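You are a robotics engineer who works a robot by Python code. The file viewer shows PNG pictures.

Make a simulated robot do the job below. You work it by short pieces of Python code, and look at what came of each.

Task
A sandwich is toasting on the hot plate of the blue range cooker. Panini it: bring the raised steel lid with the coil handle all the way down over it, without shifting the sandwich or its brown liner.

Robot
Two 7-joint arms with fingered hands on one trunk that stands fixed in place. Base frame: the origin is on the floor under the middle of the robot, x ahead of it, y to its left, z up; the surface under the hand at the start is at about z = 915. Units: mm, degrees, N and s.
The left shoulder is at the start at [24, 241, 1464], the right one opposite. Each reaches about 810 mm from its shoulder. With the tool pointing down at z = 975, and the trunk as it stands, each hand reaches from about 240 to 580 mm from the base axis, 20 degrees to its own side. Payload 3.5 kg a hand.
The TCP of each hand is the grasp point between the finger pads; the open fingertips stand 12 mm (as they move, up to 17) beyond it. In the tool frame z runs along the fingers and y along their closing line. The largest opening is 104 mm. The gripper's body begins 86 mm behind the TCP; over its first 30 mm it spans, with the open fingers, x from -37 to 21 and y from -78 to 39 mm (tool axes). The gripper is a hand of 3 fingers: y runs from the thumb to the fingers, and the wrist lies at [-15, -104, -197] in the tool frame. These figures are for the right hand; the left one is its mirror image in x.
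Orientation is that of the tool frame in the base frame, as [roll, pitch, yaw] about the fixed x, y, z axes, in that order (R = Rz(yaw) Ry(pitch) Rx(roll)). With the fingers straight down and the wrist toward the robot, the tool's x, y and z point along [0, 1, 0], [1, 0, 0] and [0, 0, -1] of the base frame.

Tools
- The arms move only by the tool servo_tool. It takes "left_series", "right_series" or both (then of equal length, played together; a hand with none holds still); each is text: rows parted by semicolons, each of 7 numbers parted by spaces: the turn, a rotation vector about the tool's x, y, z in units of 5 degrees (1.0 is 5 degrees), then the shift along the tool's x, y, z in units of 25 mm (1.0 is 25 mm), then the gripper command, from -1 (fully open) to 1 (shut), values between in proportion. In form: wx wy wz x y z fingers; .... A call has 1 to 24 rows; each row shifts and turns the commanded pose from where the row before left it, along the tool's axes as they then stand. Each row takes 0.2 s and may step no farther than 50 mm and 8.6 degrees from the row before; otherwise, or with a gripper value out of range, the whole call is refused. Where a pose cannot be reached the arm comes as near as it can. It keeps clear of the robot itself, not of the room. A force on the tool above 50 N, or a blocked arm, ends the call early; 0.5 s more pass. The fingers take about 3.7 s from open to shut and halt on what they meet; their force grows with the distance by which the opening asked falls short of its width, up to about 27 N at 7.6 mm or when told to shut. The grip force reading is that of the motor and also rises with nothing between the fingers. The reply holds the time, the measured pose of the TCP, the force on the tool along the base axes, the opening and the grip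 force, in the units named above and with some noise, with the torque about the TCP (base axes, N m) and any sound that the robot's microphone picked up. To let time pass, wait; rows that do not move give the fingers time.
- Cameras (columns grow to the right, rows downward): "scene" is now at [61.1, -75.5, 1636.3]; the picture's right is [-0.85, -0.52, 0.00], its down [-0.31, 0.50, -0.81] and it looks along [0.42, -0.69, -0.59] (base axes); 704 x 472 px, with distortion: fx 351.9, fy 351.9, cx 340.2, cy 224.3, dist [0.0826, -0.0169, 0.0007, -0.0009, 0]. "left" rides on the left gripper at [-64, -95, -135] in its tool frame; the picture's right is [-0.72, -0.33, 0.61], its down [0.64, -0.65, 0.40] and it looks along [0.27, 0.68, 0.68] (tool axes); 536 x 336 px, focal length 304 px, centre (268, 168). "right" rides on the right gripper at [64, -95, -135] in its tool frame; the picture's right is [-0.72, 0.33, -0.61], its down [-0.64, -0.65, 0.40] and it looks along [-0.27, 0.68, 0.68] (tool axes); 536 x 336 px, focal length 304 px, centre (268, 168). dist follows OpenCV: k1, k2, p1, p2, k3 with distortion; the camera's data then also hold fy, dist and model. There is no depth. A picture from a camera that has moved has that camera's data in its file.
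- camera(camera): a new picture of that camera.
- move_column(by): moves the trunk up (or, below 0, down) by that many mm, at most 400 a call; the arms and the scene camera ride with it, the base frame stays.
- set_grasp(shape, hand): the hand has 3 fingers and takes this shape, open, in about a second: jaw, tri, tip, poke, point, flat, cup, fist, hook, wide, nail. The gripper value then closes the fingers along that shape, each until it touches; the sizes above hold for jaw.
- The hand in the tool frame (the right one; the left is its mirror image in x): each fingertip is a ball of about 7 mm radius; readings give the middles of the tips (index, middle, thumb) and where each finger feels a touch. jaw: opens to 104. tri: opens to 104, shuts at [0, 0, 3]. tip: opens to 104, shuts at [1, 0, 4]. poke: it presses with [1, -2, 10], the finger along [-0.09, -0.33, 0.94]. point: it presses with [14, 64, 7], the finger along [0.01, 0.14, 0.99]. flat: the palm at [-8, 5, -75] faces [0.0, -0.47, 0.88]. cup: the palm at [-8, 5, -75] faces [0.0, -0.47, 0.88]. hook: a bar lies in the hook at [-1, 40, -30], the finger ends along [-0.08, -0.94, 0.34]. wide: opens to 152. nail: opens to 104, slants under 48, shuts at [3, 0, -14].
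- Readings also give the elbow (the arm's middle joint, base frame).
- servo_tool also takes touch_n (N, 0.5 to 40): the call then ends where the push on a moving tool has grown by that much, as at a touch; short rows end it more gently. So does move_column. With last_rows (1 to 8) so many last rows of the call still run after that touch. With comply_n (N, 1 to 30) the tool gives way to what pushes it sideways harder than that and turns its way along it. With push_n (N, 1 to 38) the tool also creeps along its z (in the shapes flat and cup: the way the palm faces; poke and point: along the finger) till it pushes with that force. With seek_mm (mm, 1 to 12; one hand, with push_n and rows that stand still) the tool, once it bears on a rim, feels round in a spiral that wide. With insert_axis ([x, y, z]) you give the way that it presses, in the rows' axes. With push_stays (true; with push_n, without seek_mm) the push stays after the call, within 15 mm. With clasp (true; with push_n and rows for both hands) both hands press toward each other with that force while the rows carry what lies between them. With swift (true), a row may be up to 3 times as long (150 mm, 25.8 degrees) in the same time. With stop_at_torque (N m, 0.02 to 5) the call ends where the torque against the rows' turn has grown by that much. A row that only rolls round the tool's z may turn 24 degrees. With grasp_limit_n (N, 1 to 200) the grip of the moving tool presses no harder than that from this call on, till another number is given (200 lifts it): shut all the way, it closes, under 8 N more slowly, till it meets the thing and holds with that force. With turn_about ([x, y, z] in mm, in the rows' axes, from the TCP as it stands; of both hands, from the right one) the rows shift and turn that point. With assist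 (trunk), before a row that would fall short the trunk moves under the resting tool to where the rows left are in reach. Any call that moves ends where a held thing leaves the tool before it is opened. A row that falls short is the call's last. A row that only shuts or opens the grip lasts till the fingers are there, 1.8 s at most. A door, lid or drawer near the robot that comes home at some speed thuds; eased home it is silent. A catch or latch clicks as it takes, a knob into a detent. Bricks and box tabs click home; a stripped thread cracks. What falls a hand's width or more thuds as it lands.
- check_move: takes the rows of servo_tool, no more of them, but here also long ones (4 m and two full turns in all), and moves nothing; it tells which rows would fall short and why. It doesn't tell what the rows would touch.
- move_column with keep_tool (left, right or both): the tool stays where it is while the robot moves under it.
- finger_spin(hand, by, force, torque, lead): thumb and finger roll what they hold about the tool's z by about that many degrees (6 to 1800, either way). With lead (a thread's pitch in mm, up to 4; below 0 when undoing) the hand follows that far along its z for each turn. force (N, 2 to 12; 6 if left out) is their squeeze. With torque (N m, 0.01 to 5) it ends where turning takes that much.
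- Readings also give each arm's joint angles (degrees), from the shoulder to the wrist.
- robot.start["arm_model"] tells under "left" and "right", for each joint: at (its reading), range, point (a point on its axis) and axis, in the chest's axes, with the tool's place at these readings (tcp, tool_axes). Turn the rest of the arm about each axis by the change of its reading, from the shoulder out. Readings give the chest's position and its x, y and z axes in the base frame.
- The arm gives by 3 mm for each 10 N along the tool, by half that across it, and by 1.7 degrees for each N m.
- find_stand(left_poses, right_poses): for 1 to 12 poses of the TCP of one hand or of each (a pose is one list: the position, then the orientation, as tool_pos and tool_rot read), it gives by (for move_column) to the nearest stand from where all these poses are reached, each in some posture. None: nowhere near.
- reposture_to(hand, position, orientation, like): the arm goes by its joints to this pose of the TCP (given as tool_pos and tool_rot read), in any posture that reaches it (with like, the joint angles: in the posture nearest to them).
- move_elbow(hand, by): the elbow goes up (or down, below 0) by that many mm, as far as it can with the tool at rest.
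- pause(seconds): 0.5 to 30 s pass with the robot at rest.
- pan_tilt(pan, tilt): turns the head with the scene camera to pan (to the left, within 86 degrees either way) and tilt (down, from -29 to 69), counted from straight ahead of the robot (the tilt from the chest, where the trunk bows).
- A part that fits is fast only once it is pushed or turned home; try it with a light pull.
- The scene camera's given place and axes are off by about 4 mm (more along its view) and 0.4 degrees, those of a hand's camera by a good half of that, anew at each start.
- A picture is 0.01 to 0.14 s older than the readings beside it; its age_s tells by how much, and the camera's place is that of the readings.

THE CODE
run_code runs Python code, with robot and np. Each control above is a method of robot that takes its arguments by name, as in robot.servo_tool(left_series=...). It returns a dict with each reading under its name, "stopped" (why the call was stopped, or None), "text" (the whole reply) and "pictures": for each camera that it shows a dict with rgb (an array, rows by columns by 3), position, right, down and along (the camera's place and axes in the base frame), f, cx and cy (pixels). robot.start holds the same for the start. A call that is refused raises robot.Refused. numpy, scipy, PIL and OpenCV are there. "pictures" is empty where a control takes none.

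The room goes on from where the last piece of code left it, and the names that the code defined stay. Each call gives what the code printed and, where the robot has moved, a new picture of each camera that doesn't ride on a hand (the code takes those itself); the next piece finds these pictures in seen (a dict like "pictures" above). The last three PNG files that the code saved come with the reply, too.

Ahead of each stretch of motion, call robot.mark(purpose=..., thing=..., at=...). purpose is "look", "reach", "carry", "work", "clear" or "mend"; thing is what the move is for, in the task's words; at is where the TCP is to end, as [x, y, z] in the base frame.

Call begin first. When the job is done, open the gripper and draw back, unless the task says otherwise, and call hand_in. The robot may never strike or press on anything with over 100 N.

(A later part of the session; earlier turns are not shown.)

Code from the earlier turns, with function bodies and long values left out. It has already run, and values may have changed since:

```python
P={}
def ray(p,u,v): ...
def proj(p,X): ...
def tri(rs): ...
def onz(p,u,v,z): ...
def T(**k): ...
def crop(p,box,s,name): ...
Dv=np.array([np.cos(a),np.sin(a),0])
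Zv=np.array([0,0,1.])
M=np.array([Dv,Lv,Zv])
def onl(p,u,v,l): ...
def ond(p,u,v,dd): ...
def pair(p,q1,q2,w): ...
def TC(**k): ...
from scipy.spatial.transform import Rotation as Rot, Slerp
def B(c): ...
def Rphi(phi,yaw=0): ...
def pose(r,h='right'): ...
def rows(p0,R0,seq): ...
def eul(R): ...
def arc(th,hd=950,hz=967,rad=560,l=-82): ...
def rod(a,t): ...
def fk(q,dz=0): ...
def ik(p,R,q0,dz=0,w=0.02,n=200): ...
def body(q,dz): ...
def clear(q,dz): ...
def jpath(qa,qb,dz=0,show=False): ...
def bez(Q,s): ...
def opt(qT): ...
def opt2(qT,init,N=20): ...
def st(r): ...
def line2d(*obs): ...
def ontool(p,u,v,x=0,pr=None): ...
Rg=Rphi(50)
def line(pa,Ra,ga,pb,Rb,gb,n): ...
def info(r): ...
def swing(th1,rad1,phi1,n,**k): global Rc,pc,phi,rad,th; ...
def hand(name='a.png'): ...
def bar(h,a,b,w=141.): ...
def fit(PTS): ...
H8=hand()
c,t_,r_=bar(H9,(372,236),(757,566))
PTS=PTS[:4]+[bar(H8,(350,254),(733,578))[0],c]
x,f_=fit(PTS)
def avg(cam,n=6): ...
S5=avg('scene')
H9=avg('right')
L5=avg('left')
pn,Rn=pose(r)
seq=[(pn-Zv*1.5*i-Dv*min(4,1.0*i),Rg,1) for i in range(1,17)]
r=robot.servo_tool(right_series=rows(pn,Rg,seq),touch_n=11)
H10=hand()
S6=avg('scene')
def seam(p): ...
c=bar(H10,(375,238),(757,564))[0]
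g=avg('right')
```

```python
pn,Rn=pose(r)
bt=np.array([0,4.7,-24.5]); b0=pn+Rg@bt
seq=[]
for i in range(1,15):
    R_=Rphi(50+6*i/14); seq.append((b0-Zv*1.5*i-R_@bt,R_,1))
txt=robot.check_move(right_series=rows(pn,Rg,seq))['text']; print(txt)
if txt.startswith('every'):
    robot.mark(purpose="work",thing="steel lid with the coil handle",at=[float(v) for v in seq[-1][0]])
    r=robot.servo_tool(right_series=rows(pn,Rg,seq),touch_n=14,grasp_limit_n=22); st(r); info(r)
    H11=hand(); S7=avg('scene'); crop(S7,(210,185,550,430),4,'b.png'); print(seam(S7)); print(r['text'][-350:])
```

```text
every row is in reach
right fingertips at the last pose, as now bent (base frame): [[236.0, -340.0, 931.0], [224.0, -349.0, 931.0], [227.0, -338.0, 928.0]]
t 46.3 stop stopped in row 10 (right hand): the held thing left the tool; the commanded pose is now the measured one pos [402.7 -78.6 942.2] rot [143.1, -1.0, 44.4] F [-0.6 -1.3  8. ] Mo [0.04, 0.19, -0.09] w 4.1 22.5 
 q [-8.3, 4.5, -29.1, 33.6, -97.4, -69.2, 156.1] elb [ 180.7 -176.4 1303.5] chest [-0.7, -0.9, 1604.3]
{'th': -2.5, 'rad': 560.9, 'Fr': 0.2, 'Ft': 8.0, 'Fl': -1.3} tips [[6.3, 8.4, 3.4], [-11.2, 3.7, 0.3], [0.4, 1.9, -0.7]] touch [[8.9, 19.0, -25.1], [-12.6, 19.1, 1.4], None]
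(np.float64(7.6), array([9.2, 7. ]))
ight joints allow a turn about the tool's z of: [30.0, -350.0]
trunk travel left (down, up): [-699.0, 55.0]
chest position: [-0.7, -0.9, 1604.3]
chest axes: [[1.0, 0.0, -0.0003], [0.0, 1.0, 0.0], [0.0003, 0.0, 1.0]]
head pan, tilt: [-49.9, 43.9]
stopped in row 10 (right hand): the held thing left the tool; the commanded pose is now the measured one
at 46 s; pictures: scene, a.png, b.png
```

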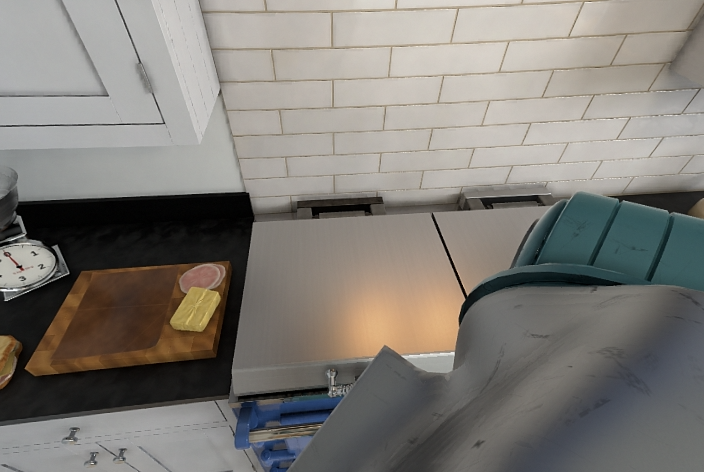

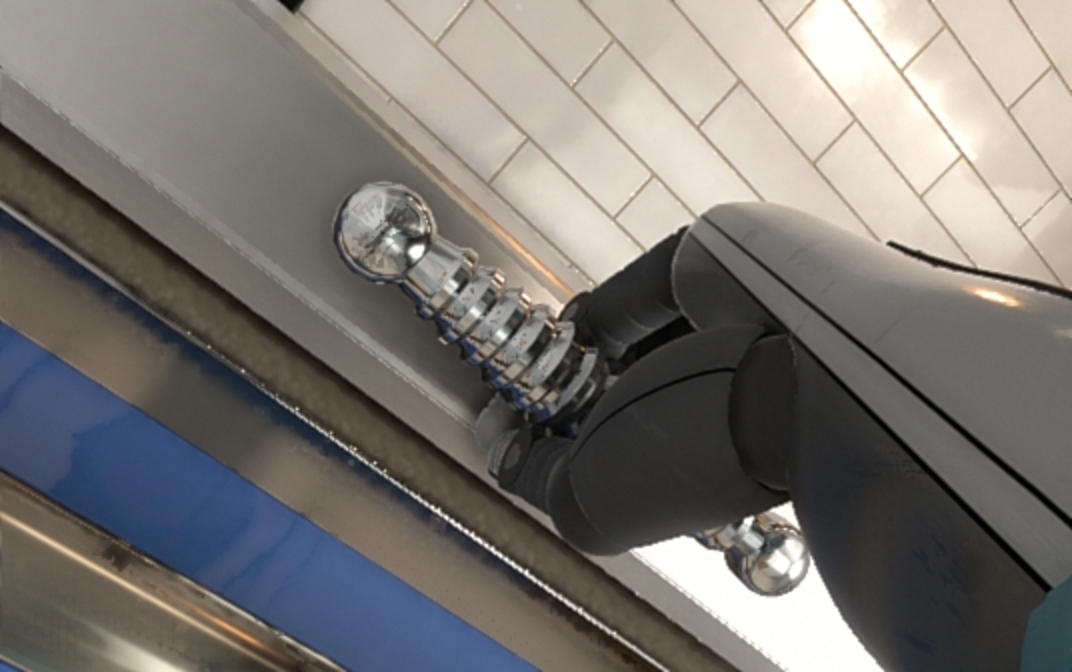

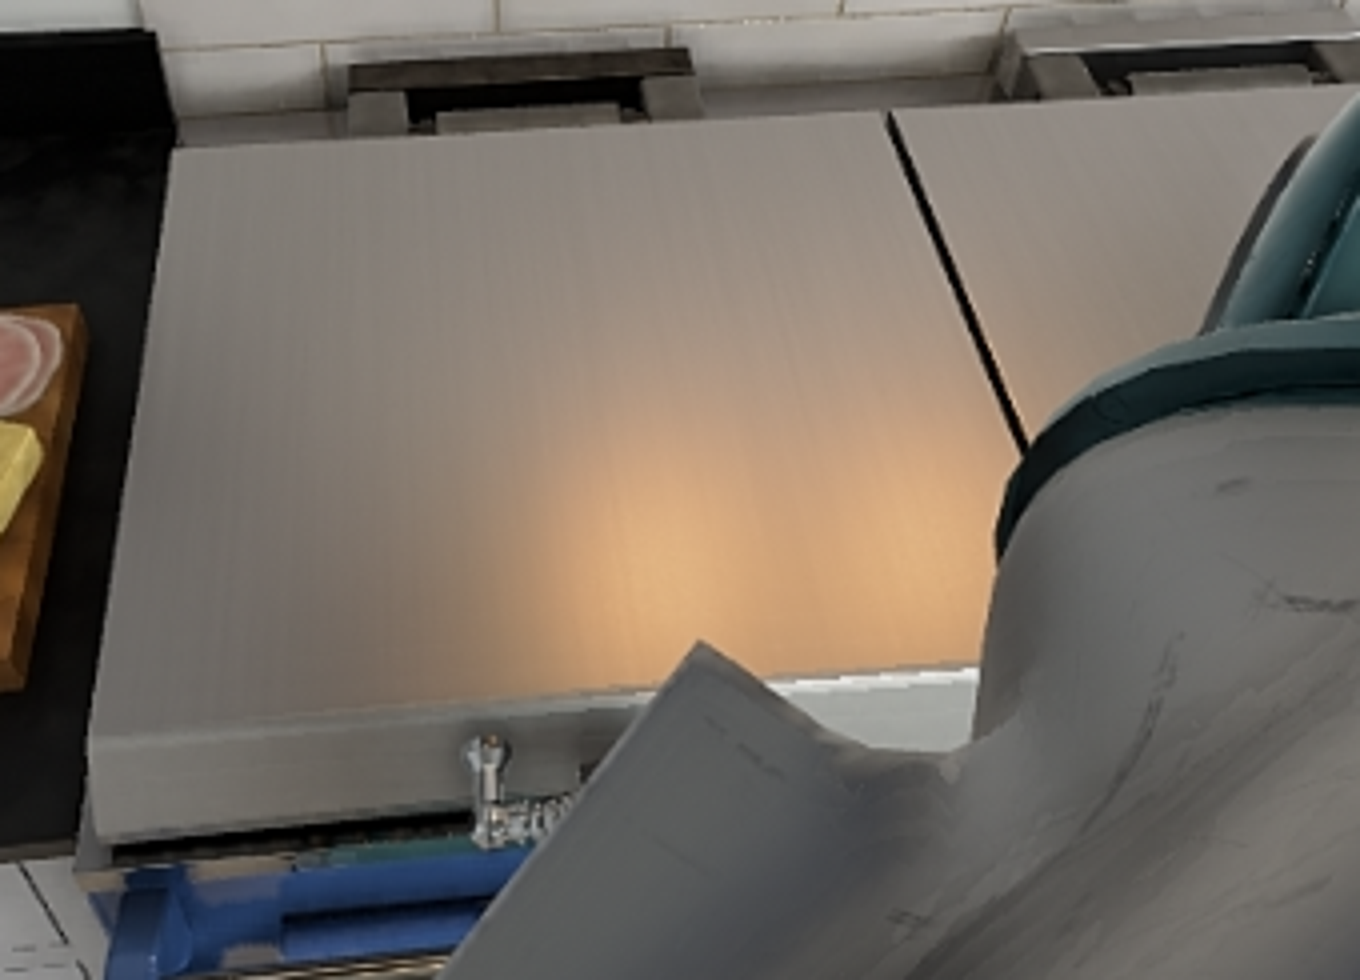

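```python
c=bar(H11,(385,231),(770,554))[0]; pn,Rn=pose(r); bt=Rn.T@(B(c)-pn); print(c,bt)
bt[0]=0; b0=pn+Rn@bt
sl=Slerp([0,1],Rot.from_matrix([Rn,Rphi(57.5)]))
seq=[]
for i in range(1,10):
    R_=sl(i/9).as_matrix(); seq.append((b0-Zv*1.5*i-Dv*1.0*i/9-R_@bt,R_,1))
txt=robot.check_move(right_series=rows(pn,Rn,seq))['text']; print(txt,M@seq[-1][0])
if txt.startswith('every'):
    robot.mark(purpose="work",thing="steel lid with the coil handle",at=[float(v) for v in seq[-1][0]])
    r=robot.servo_tool(right_series=rows(pn,Rn,seq),touch_n=14); st(r); info(r)
    H12=hand(); S8=avg('scene'); crop(S8,(210,185,550,430),4,'b.png'); print(seam(S8)); print(r['text'][-250:])
```

```text
[390.8 -80.9 968.3] [ -2.    6.2 -28. ]
every row is in reach
right fingertips at the last pose, as now bent (base frame): [[239.0, -339.0, 926.0], [223.0, -348.0, 926.0], [229.0, -338.0, 927.0]] [399.7 -78.9 927.9]
t 48.3 stop stopped in row 7 (right hand): the force on the tool changed by as much as was asked; the commanded pose now lies on the row's line, as far along as the tool got pos [401.1 -77.7 940.9] rot [144.9, -0.3, 44.4] F [-2.   0.   7.7] Mo [-0.08, 0.04, -0.09] w 3.4 21.8 
 q [-9.8, 5.4, -28.4, 37.7, -95.8, -67.1, 152.6] elb [ 179.8 -183.4 1300.5] chest [-0.1, 0.5, 1604.9]
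{'th': -2.7, 'rad': 562.5, 'Fr': 1.6, 'Ft': 7.8, 'Fl': 0.0} tips [[5.9, 8.7, 2.9], [-9.8, 3.9, 0.0], [-0.2, 2.5, -0.5]] touch [[8.0, 19.4, -26.1], [-10.9, 19.0, 0.1], [0.5, -2.7, -24.4]]
(np.float64(6.0), array([9.3, 7.5]))
0.0, -0.0001], [0.0, 1.0, -0.0006], [0.0001, 0.0006, 1.0]]
head pan, tilt: [-49.9, 43.9]
stopped in row 7 (right hand): the force on the tool changed by as much as was asked; the commanded pose now lies on the row's line, as far along as the tool got
at 48 s; pictures: scene, a.png, b.png
```

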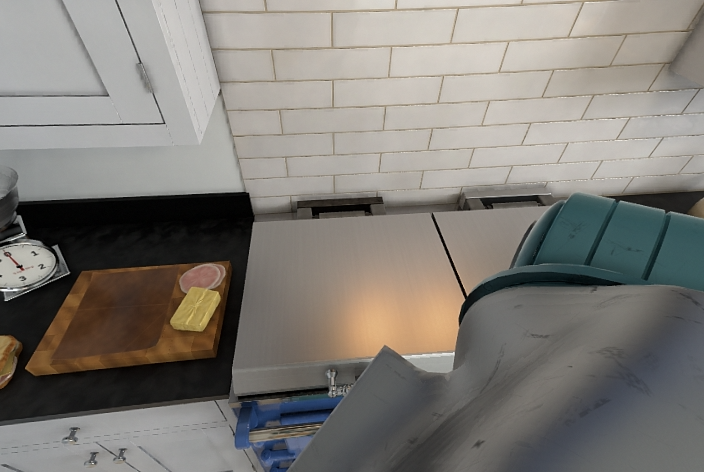

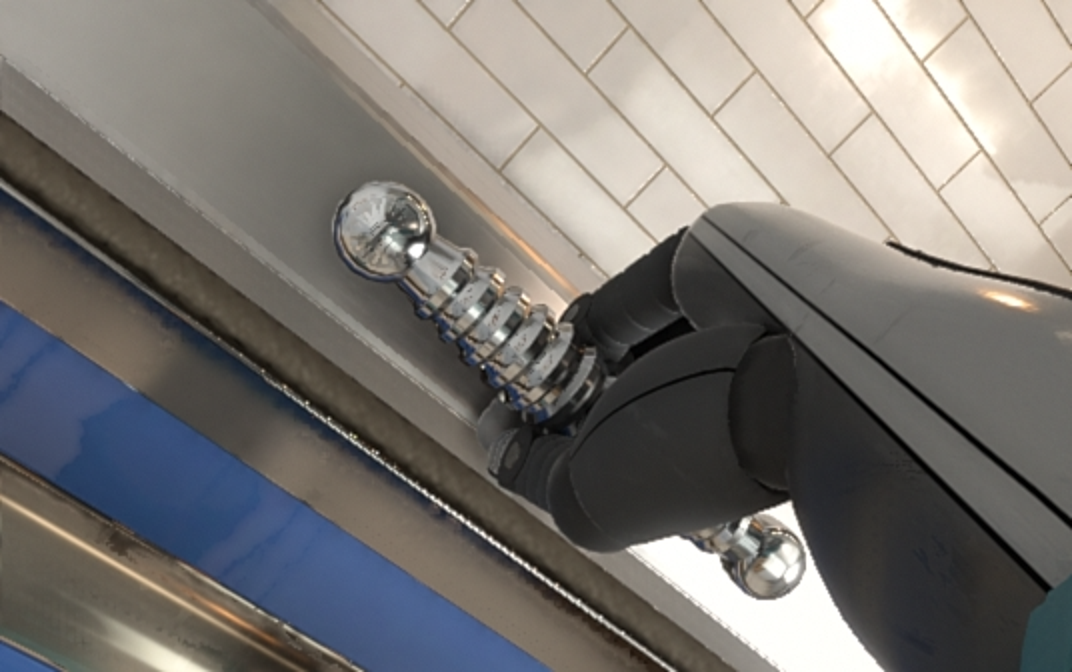

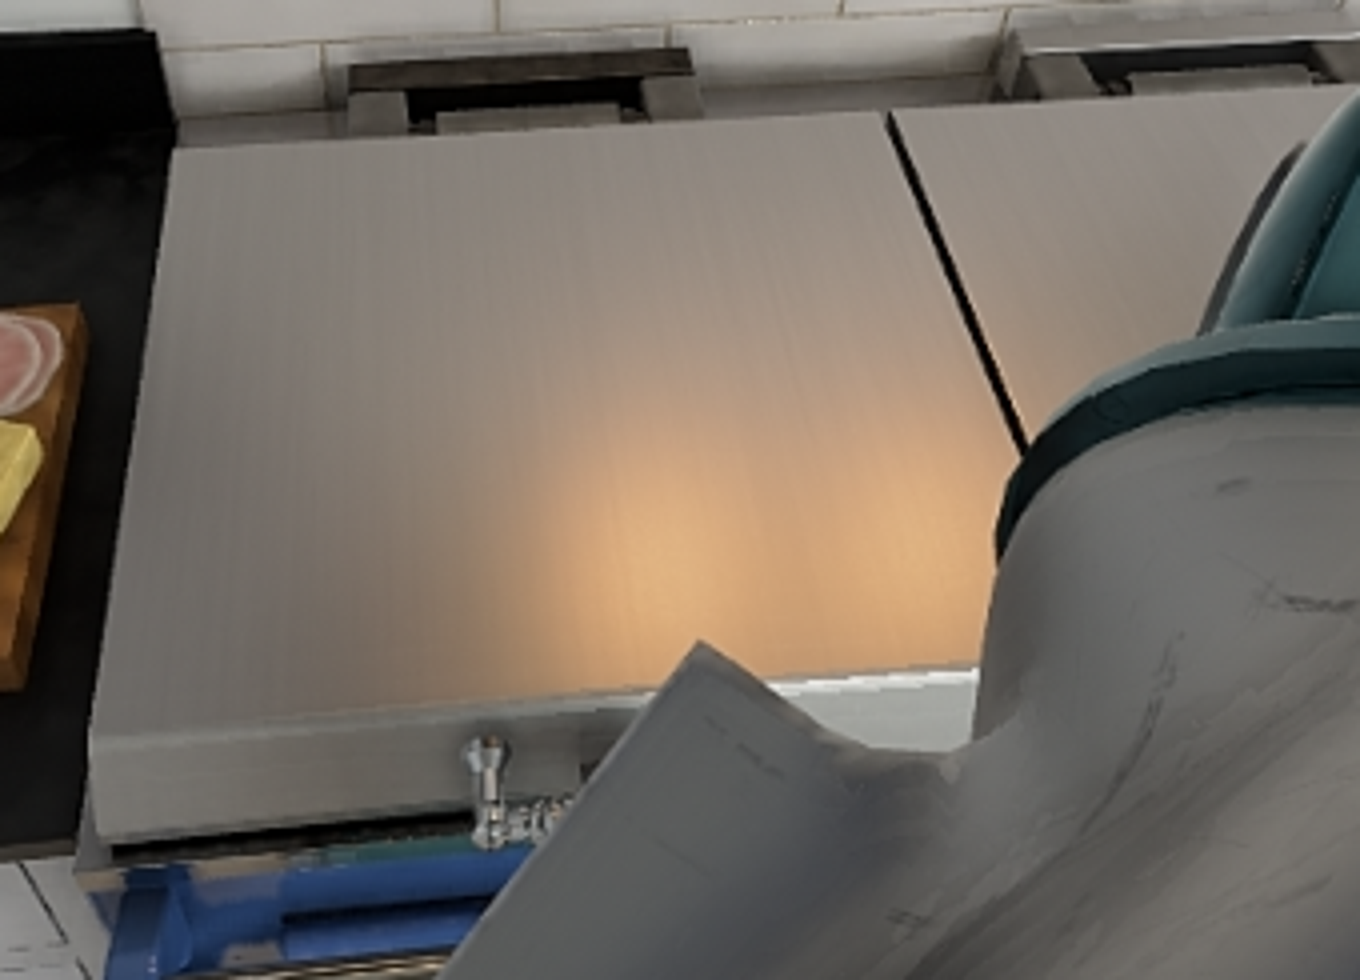

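```python
pn,Rn=pose(r)
steps=[(0,.5,.7),(0,1.5,.55),(.3,4,.4),(.8,7,.3),(1.5,10,.23),(2.3,13,.23),(3,16,.23),(4,20,.23),(4.5,26,.23),(5,34,.2),(6,44,.1)]
seq=[(pn+Rn@np.array([0,y,-z]),Rn,g) for y,z,g in steps]
pl=seq[-1][0]
for dd,dz_,g in [(-5,13,0),(-9,31,-.2),(-11,53,-.4),(-12,77,-.7),(-12,100,-1),(-12,118,-1),(-12,128,-1)]:
    seq.append((pl+dd*Dv+dz_*Zv,Rn,g))
txt=robot.check_move(right_series=rows(pn,Rn,seq))['text']; print(txt,M@seq[-1][0])
if txt.startswith('every'):
    robot.mark(purpose="clear",thing="coil handle of the steel lid",at=[float(v) for v in seq[-1][0]])
    r=robot.servo_tool(right_series=rows(pn,Rn,seq)); st(r)
    H13=hand(); S9=avg('scene'); crop(S9,(210,185,550,430),4,'b.png'); print(seam(S9)); print(r['text'][-250:])
```

```text
every row is in reach
right fingertips at the last pose, as now bent (base frame): [[220.0, -321.0, 1107.0], [205.0, -329.0, 1106.0], [211.0, -320.0, 1107.0]] [ 368.7  -77.7 1108.3]
t 54.4 stop None pos [ 373.4  -75.7 1104.8] rot [146.1, -0.1, 45.1] F [ 0.3 -0.  -0.6] Mo [-0.01, 0.02, 0.05] w 98.2 0.1 
 q [-38.3, 16.6, -25.1, 104.7, -82.0, -69.7, 112.0] elb [ 122.7 -325.3 1360.8] chest [-0.0, -0.1, 1604.1]
(np.float64(15.2), array([8.7, 4.3]))
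.8]
right joints allow a turn about the tool's z of: [50.0, -320.0]
trunk travel left (down, up): [-699.0, 55.0]
chest position: [-0.0, -0.1, 1604.1]
chest axes: [[1.0, 0.0, -0.0008], [0.0, 1.0, 0.0], [0.0008, 0.0, 1.0]]
head pan, tilt: [-49.9, 43.9]
at 54 s; pictures: scene, a.png, b.png
```

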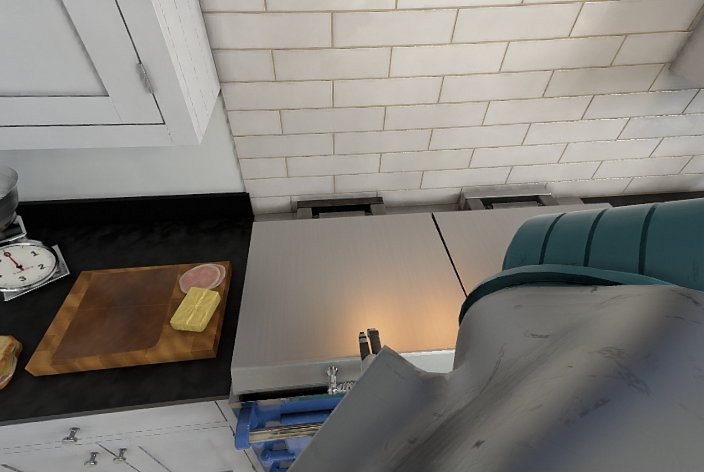

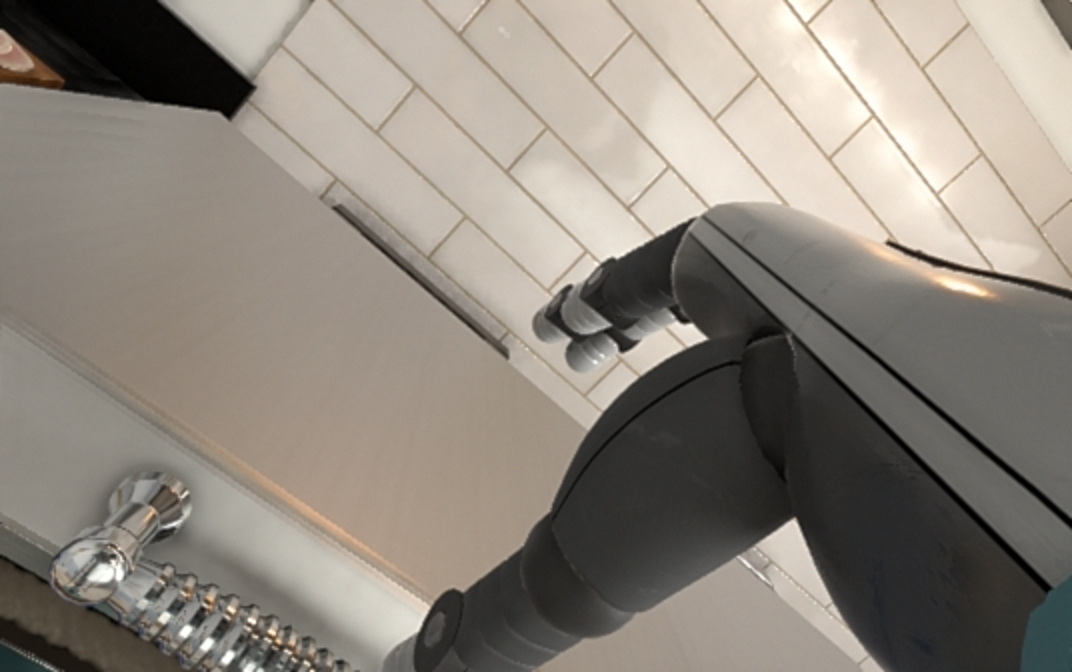

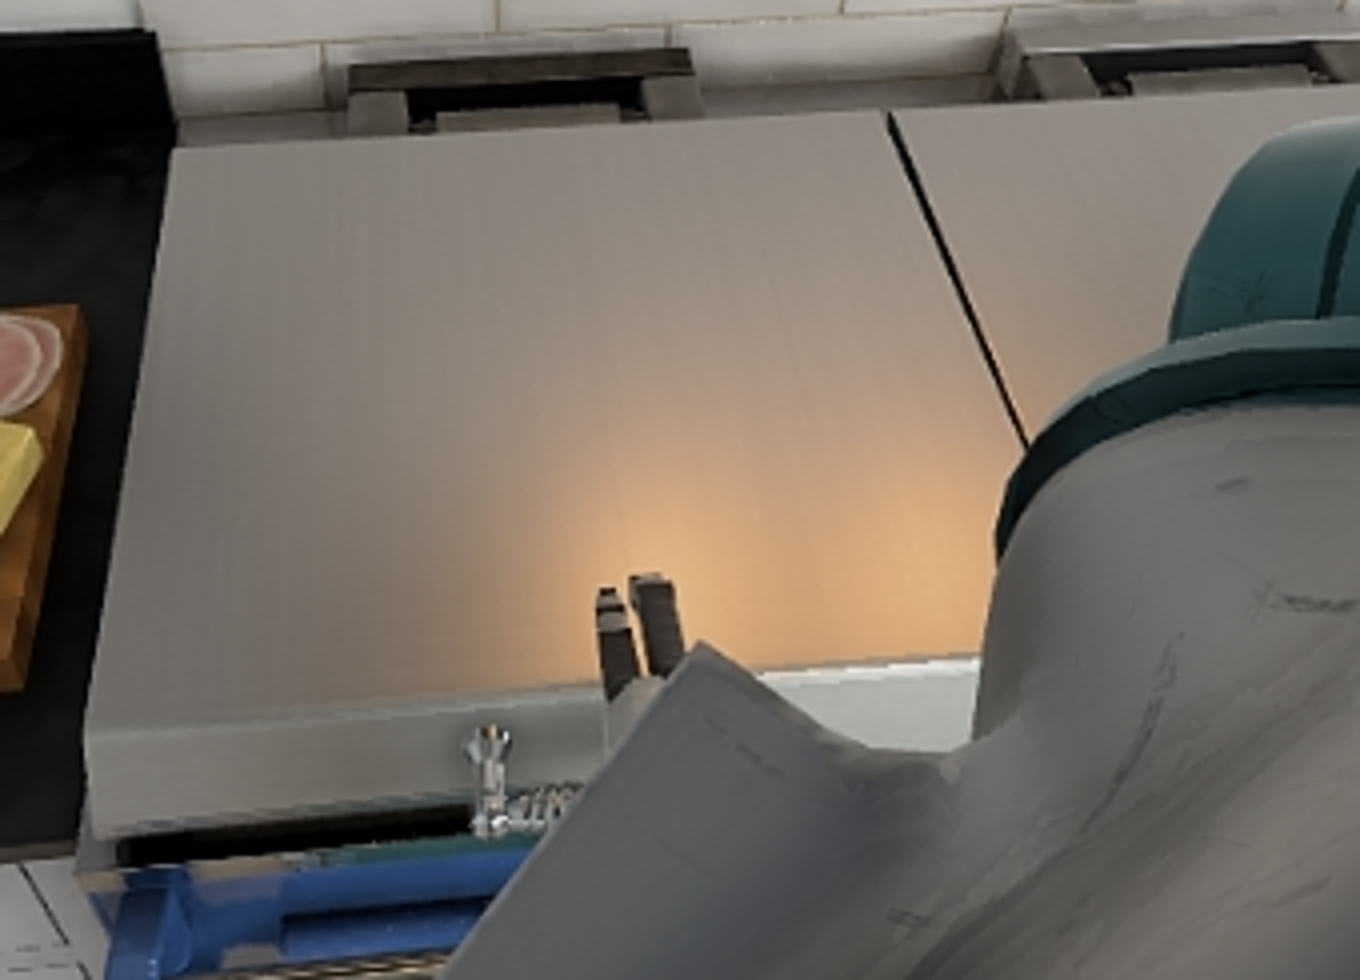

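```python
r=robot.pause(seconds=1.5); st(r)
S10=avg('scene',4); print(seam(S9),seam(S10)); crop(S10,(0,100,600,472),2,'a.png')
```

```text
t 55.9 stop None pos [ 373.2  -75.5 1104.8] rot [146.1, -0.1, 45.1] F [ 0.1 -0.1 -0.2] Mo [-0.05, 0.01, 0.0] w 98.2 0.0 
 q [-38.3, 16.6, -25.1, 104.7, -82.0, -69.7, 111.9] elb [ 122.7 -325.3 1360.8] chest [-0.0, -0.1, 1604.1]
(np.float64(15.2), array([8.7, 4.3])) (np.float64(15.6), array([8.7, 4.2]))
at 56 s; pictures: scene, a.png
```

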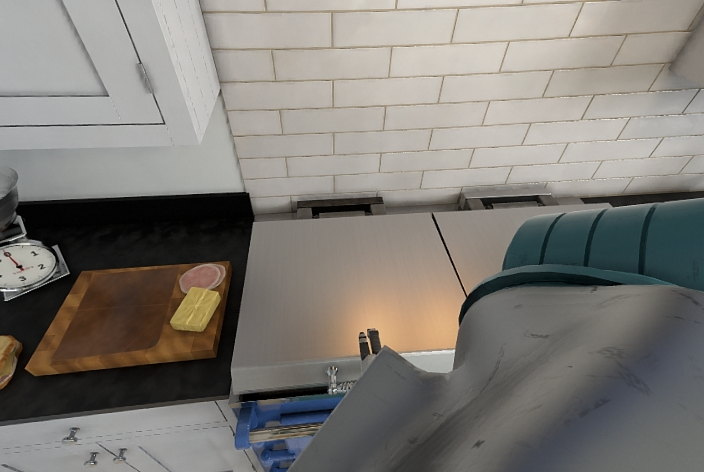

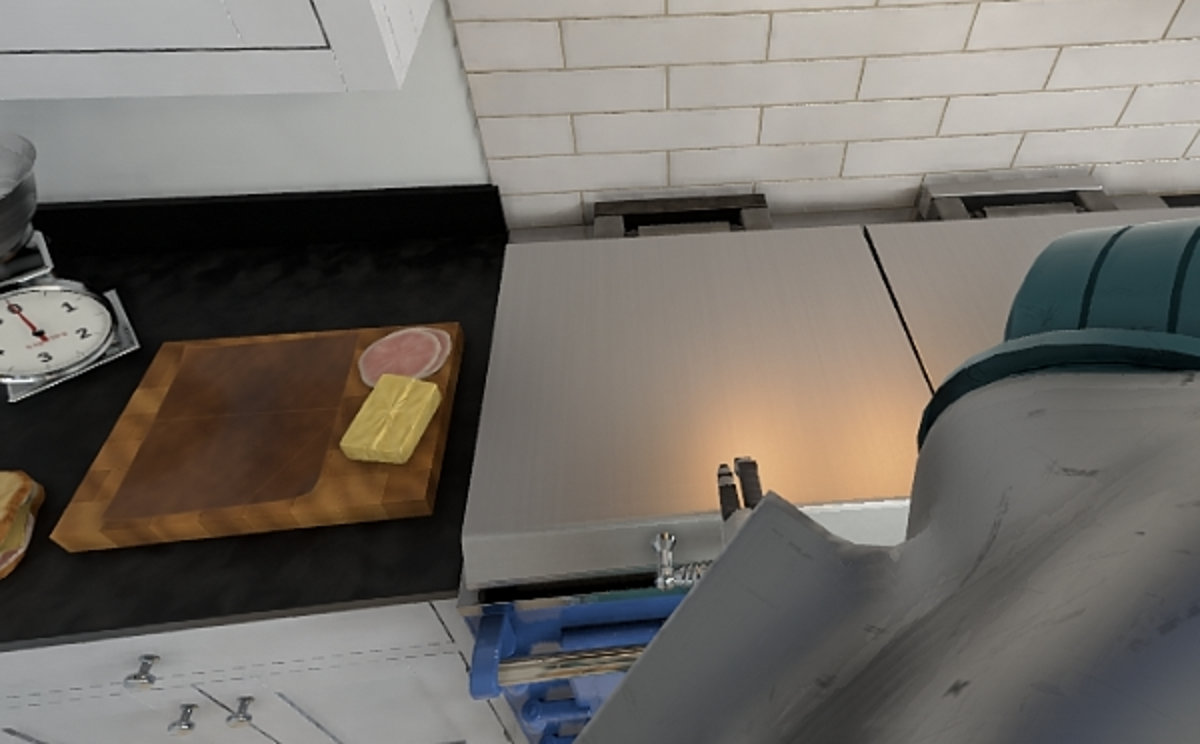

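Request:
hand_in()

```text
Handed in.
```

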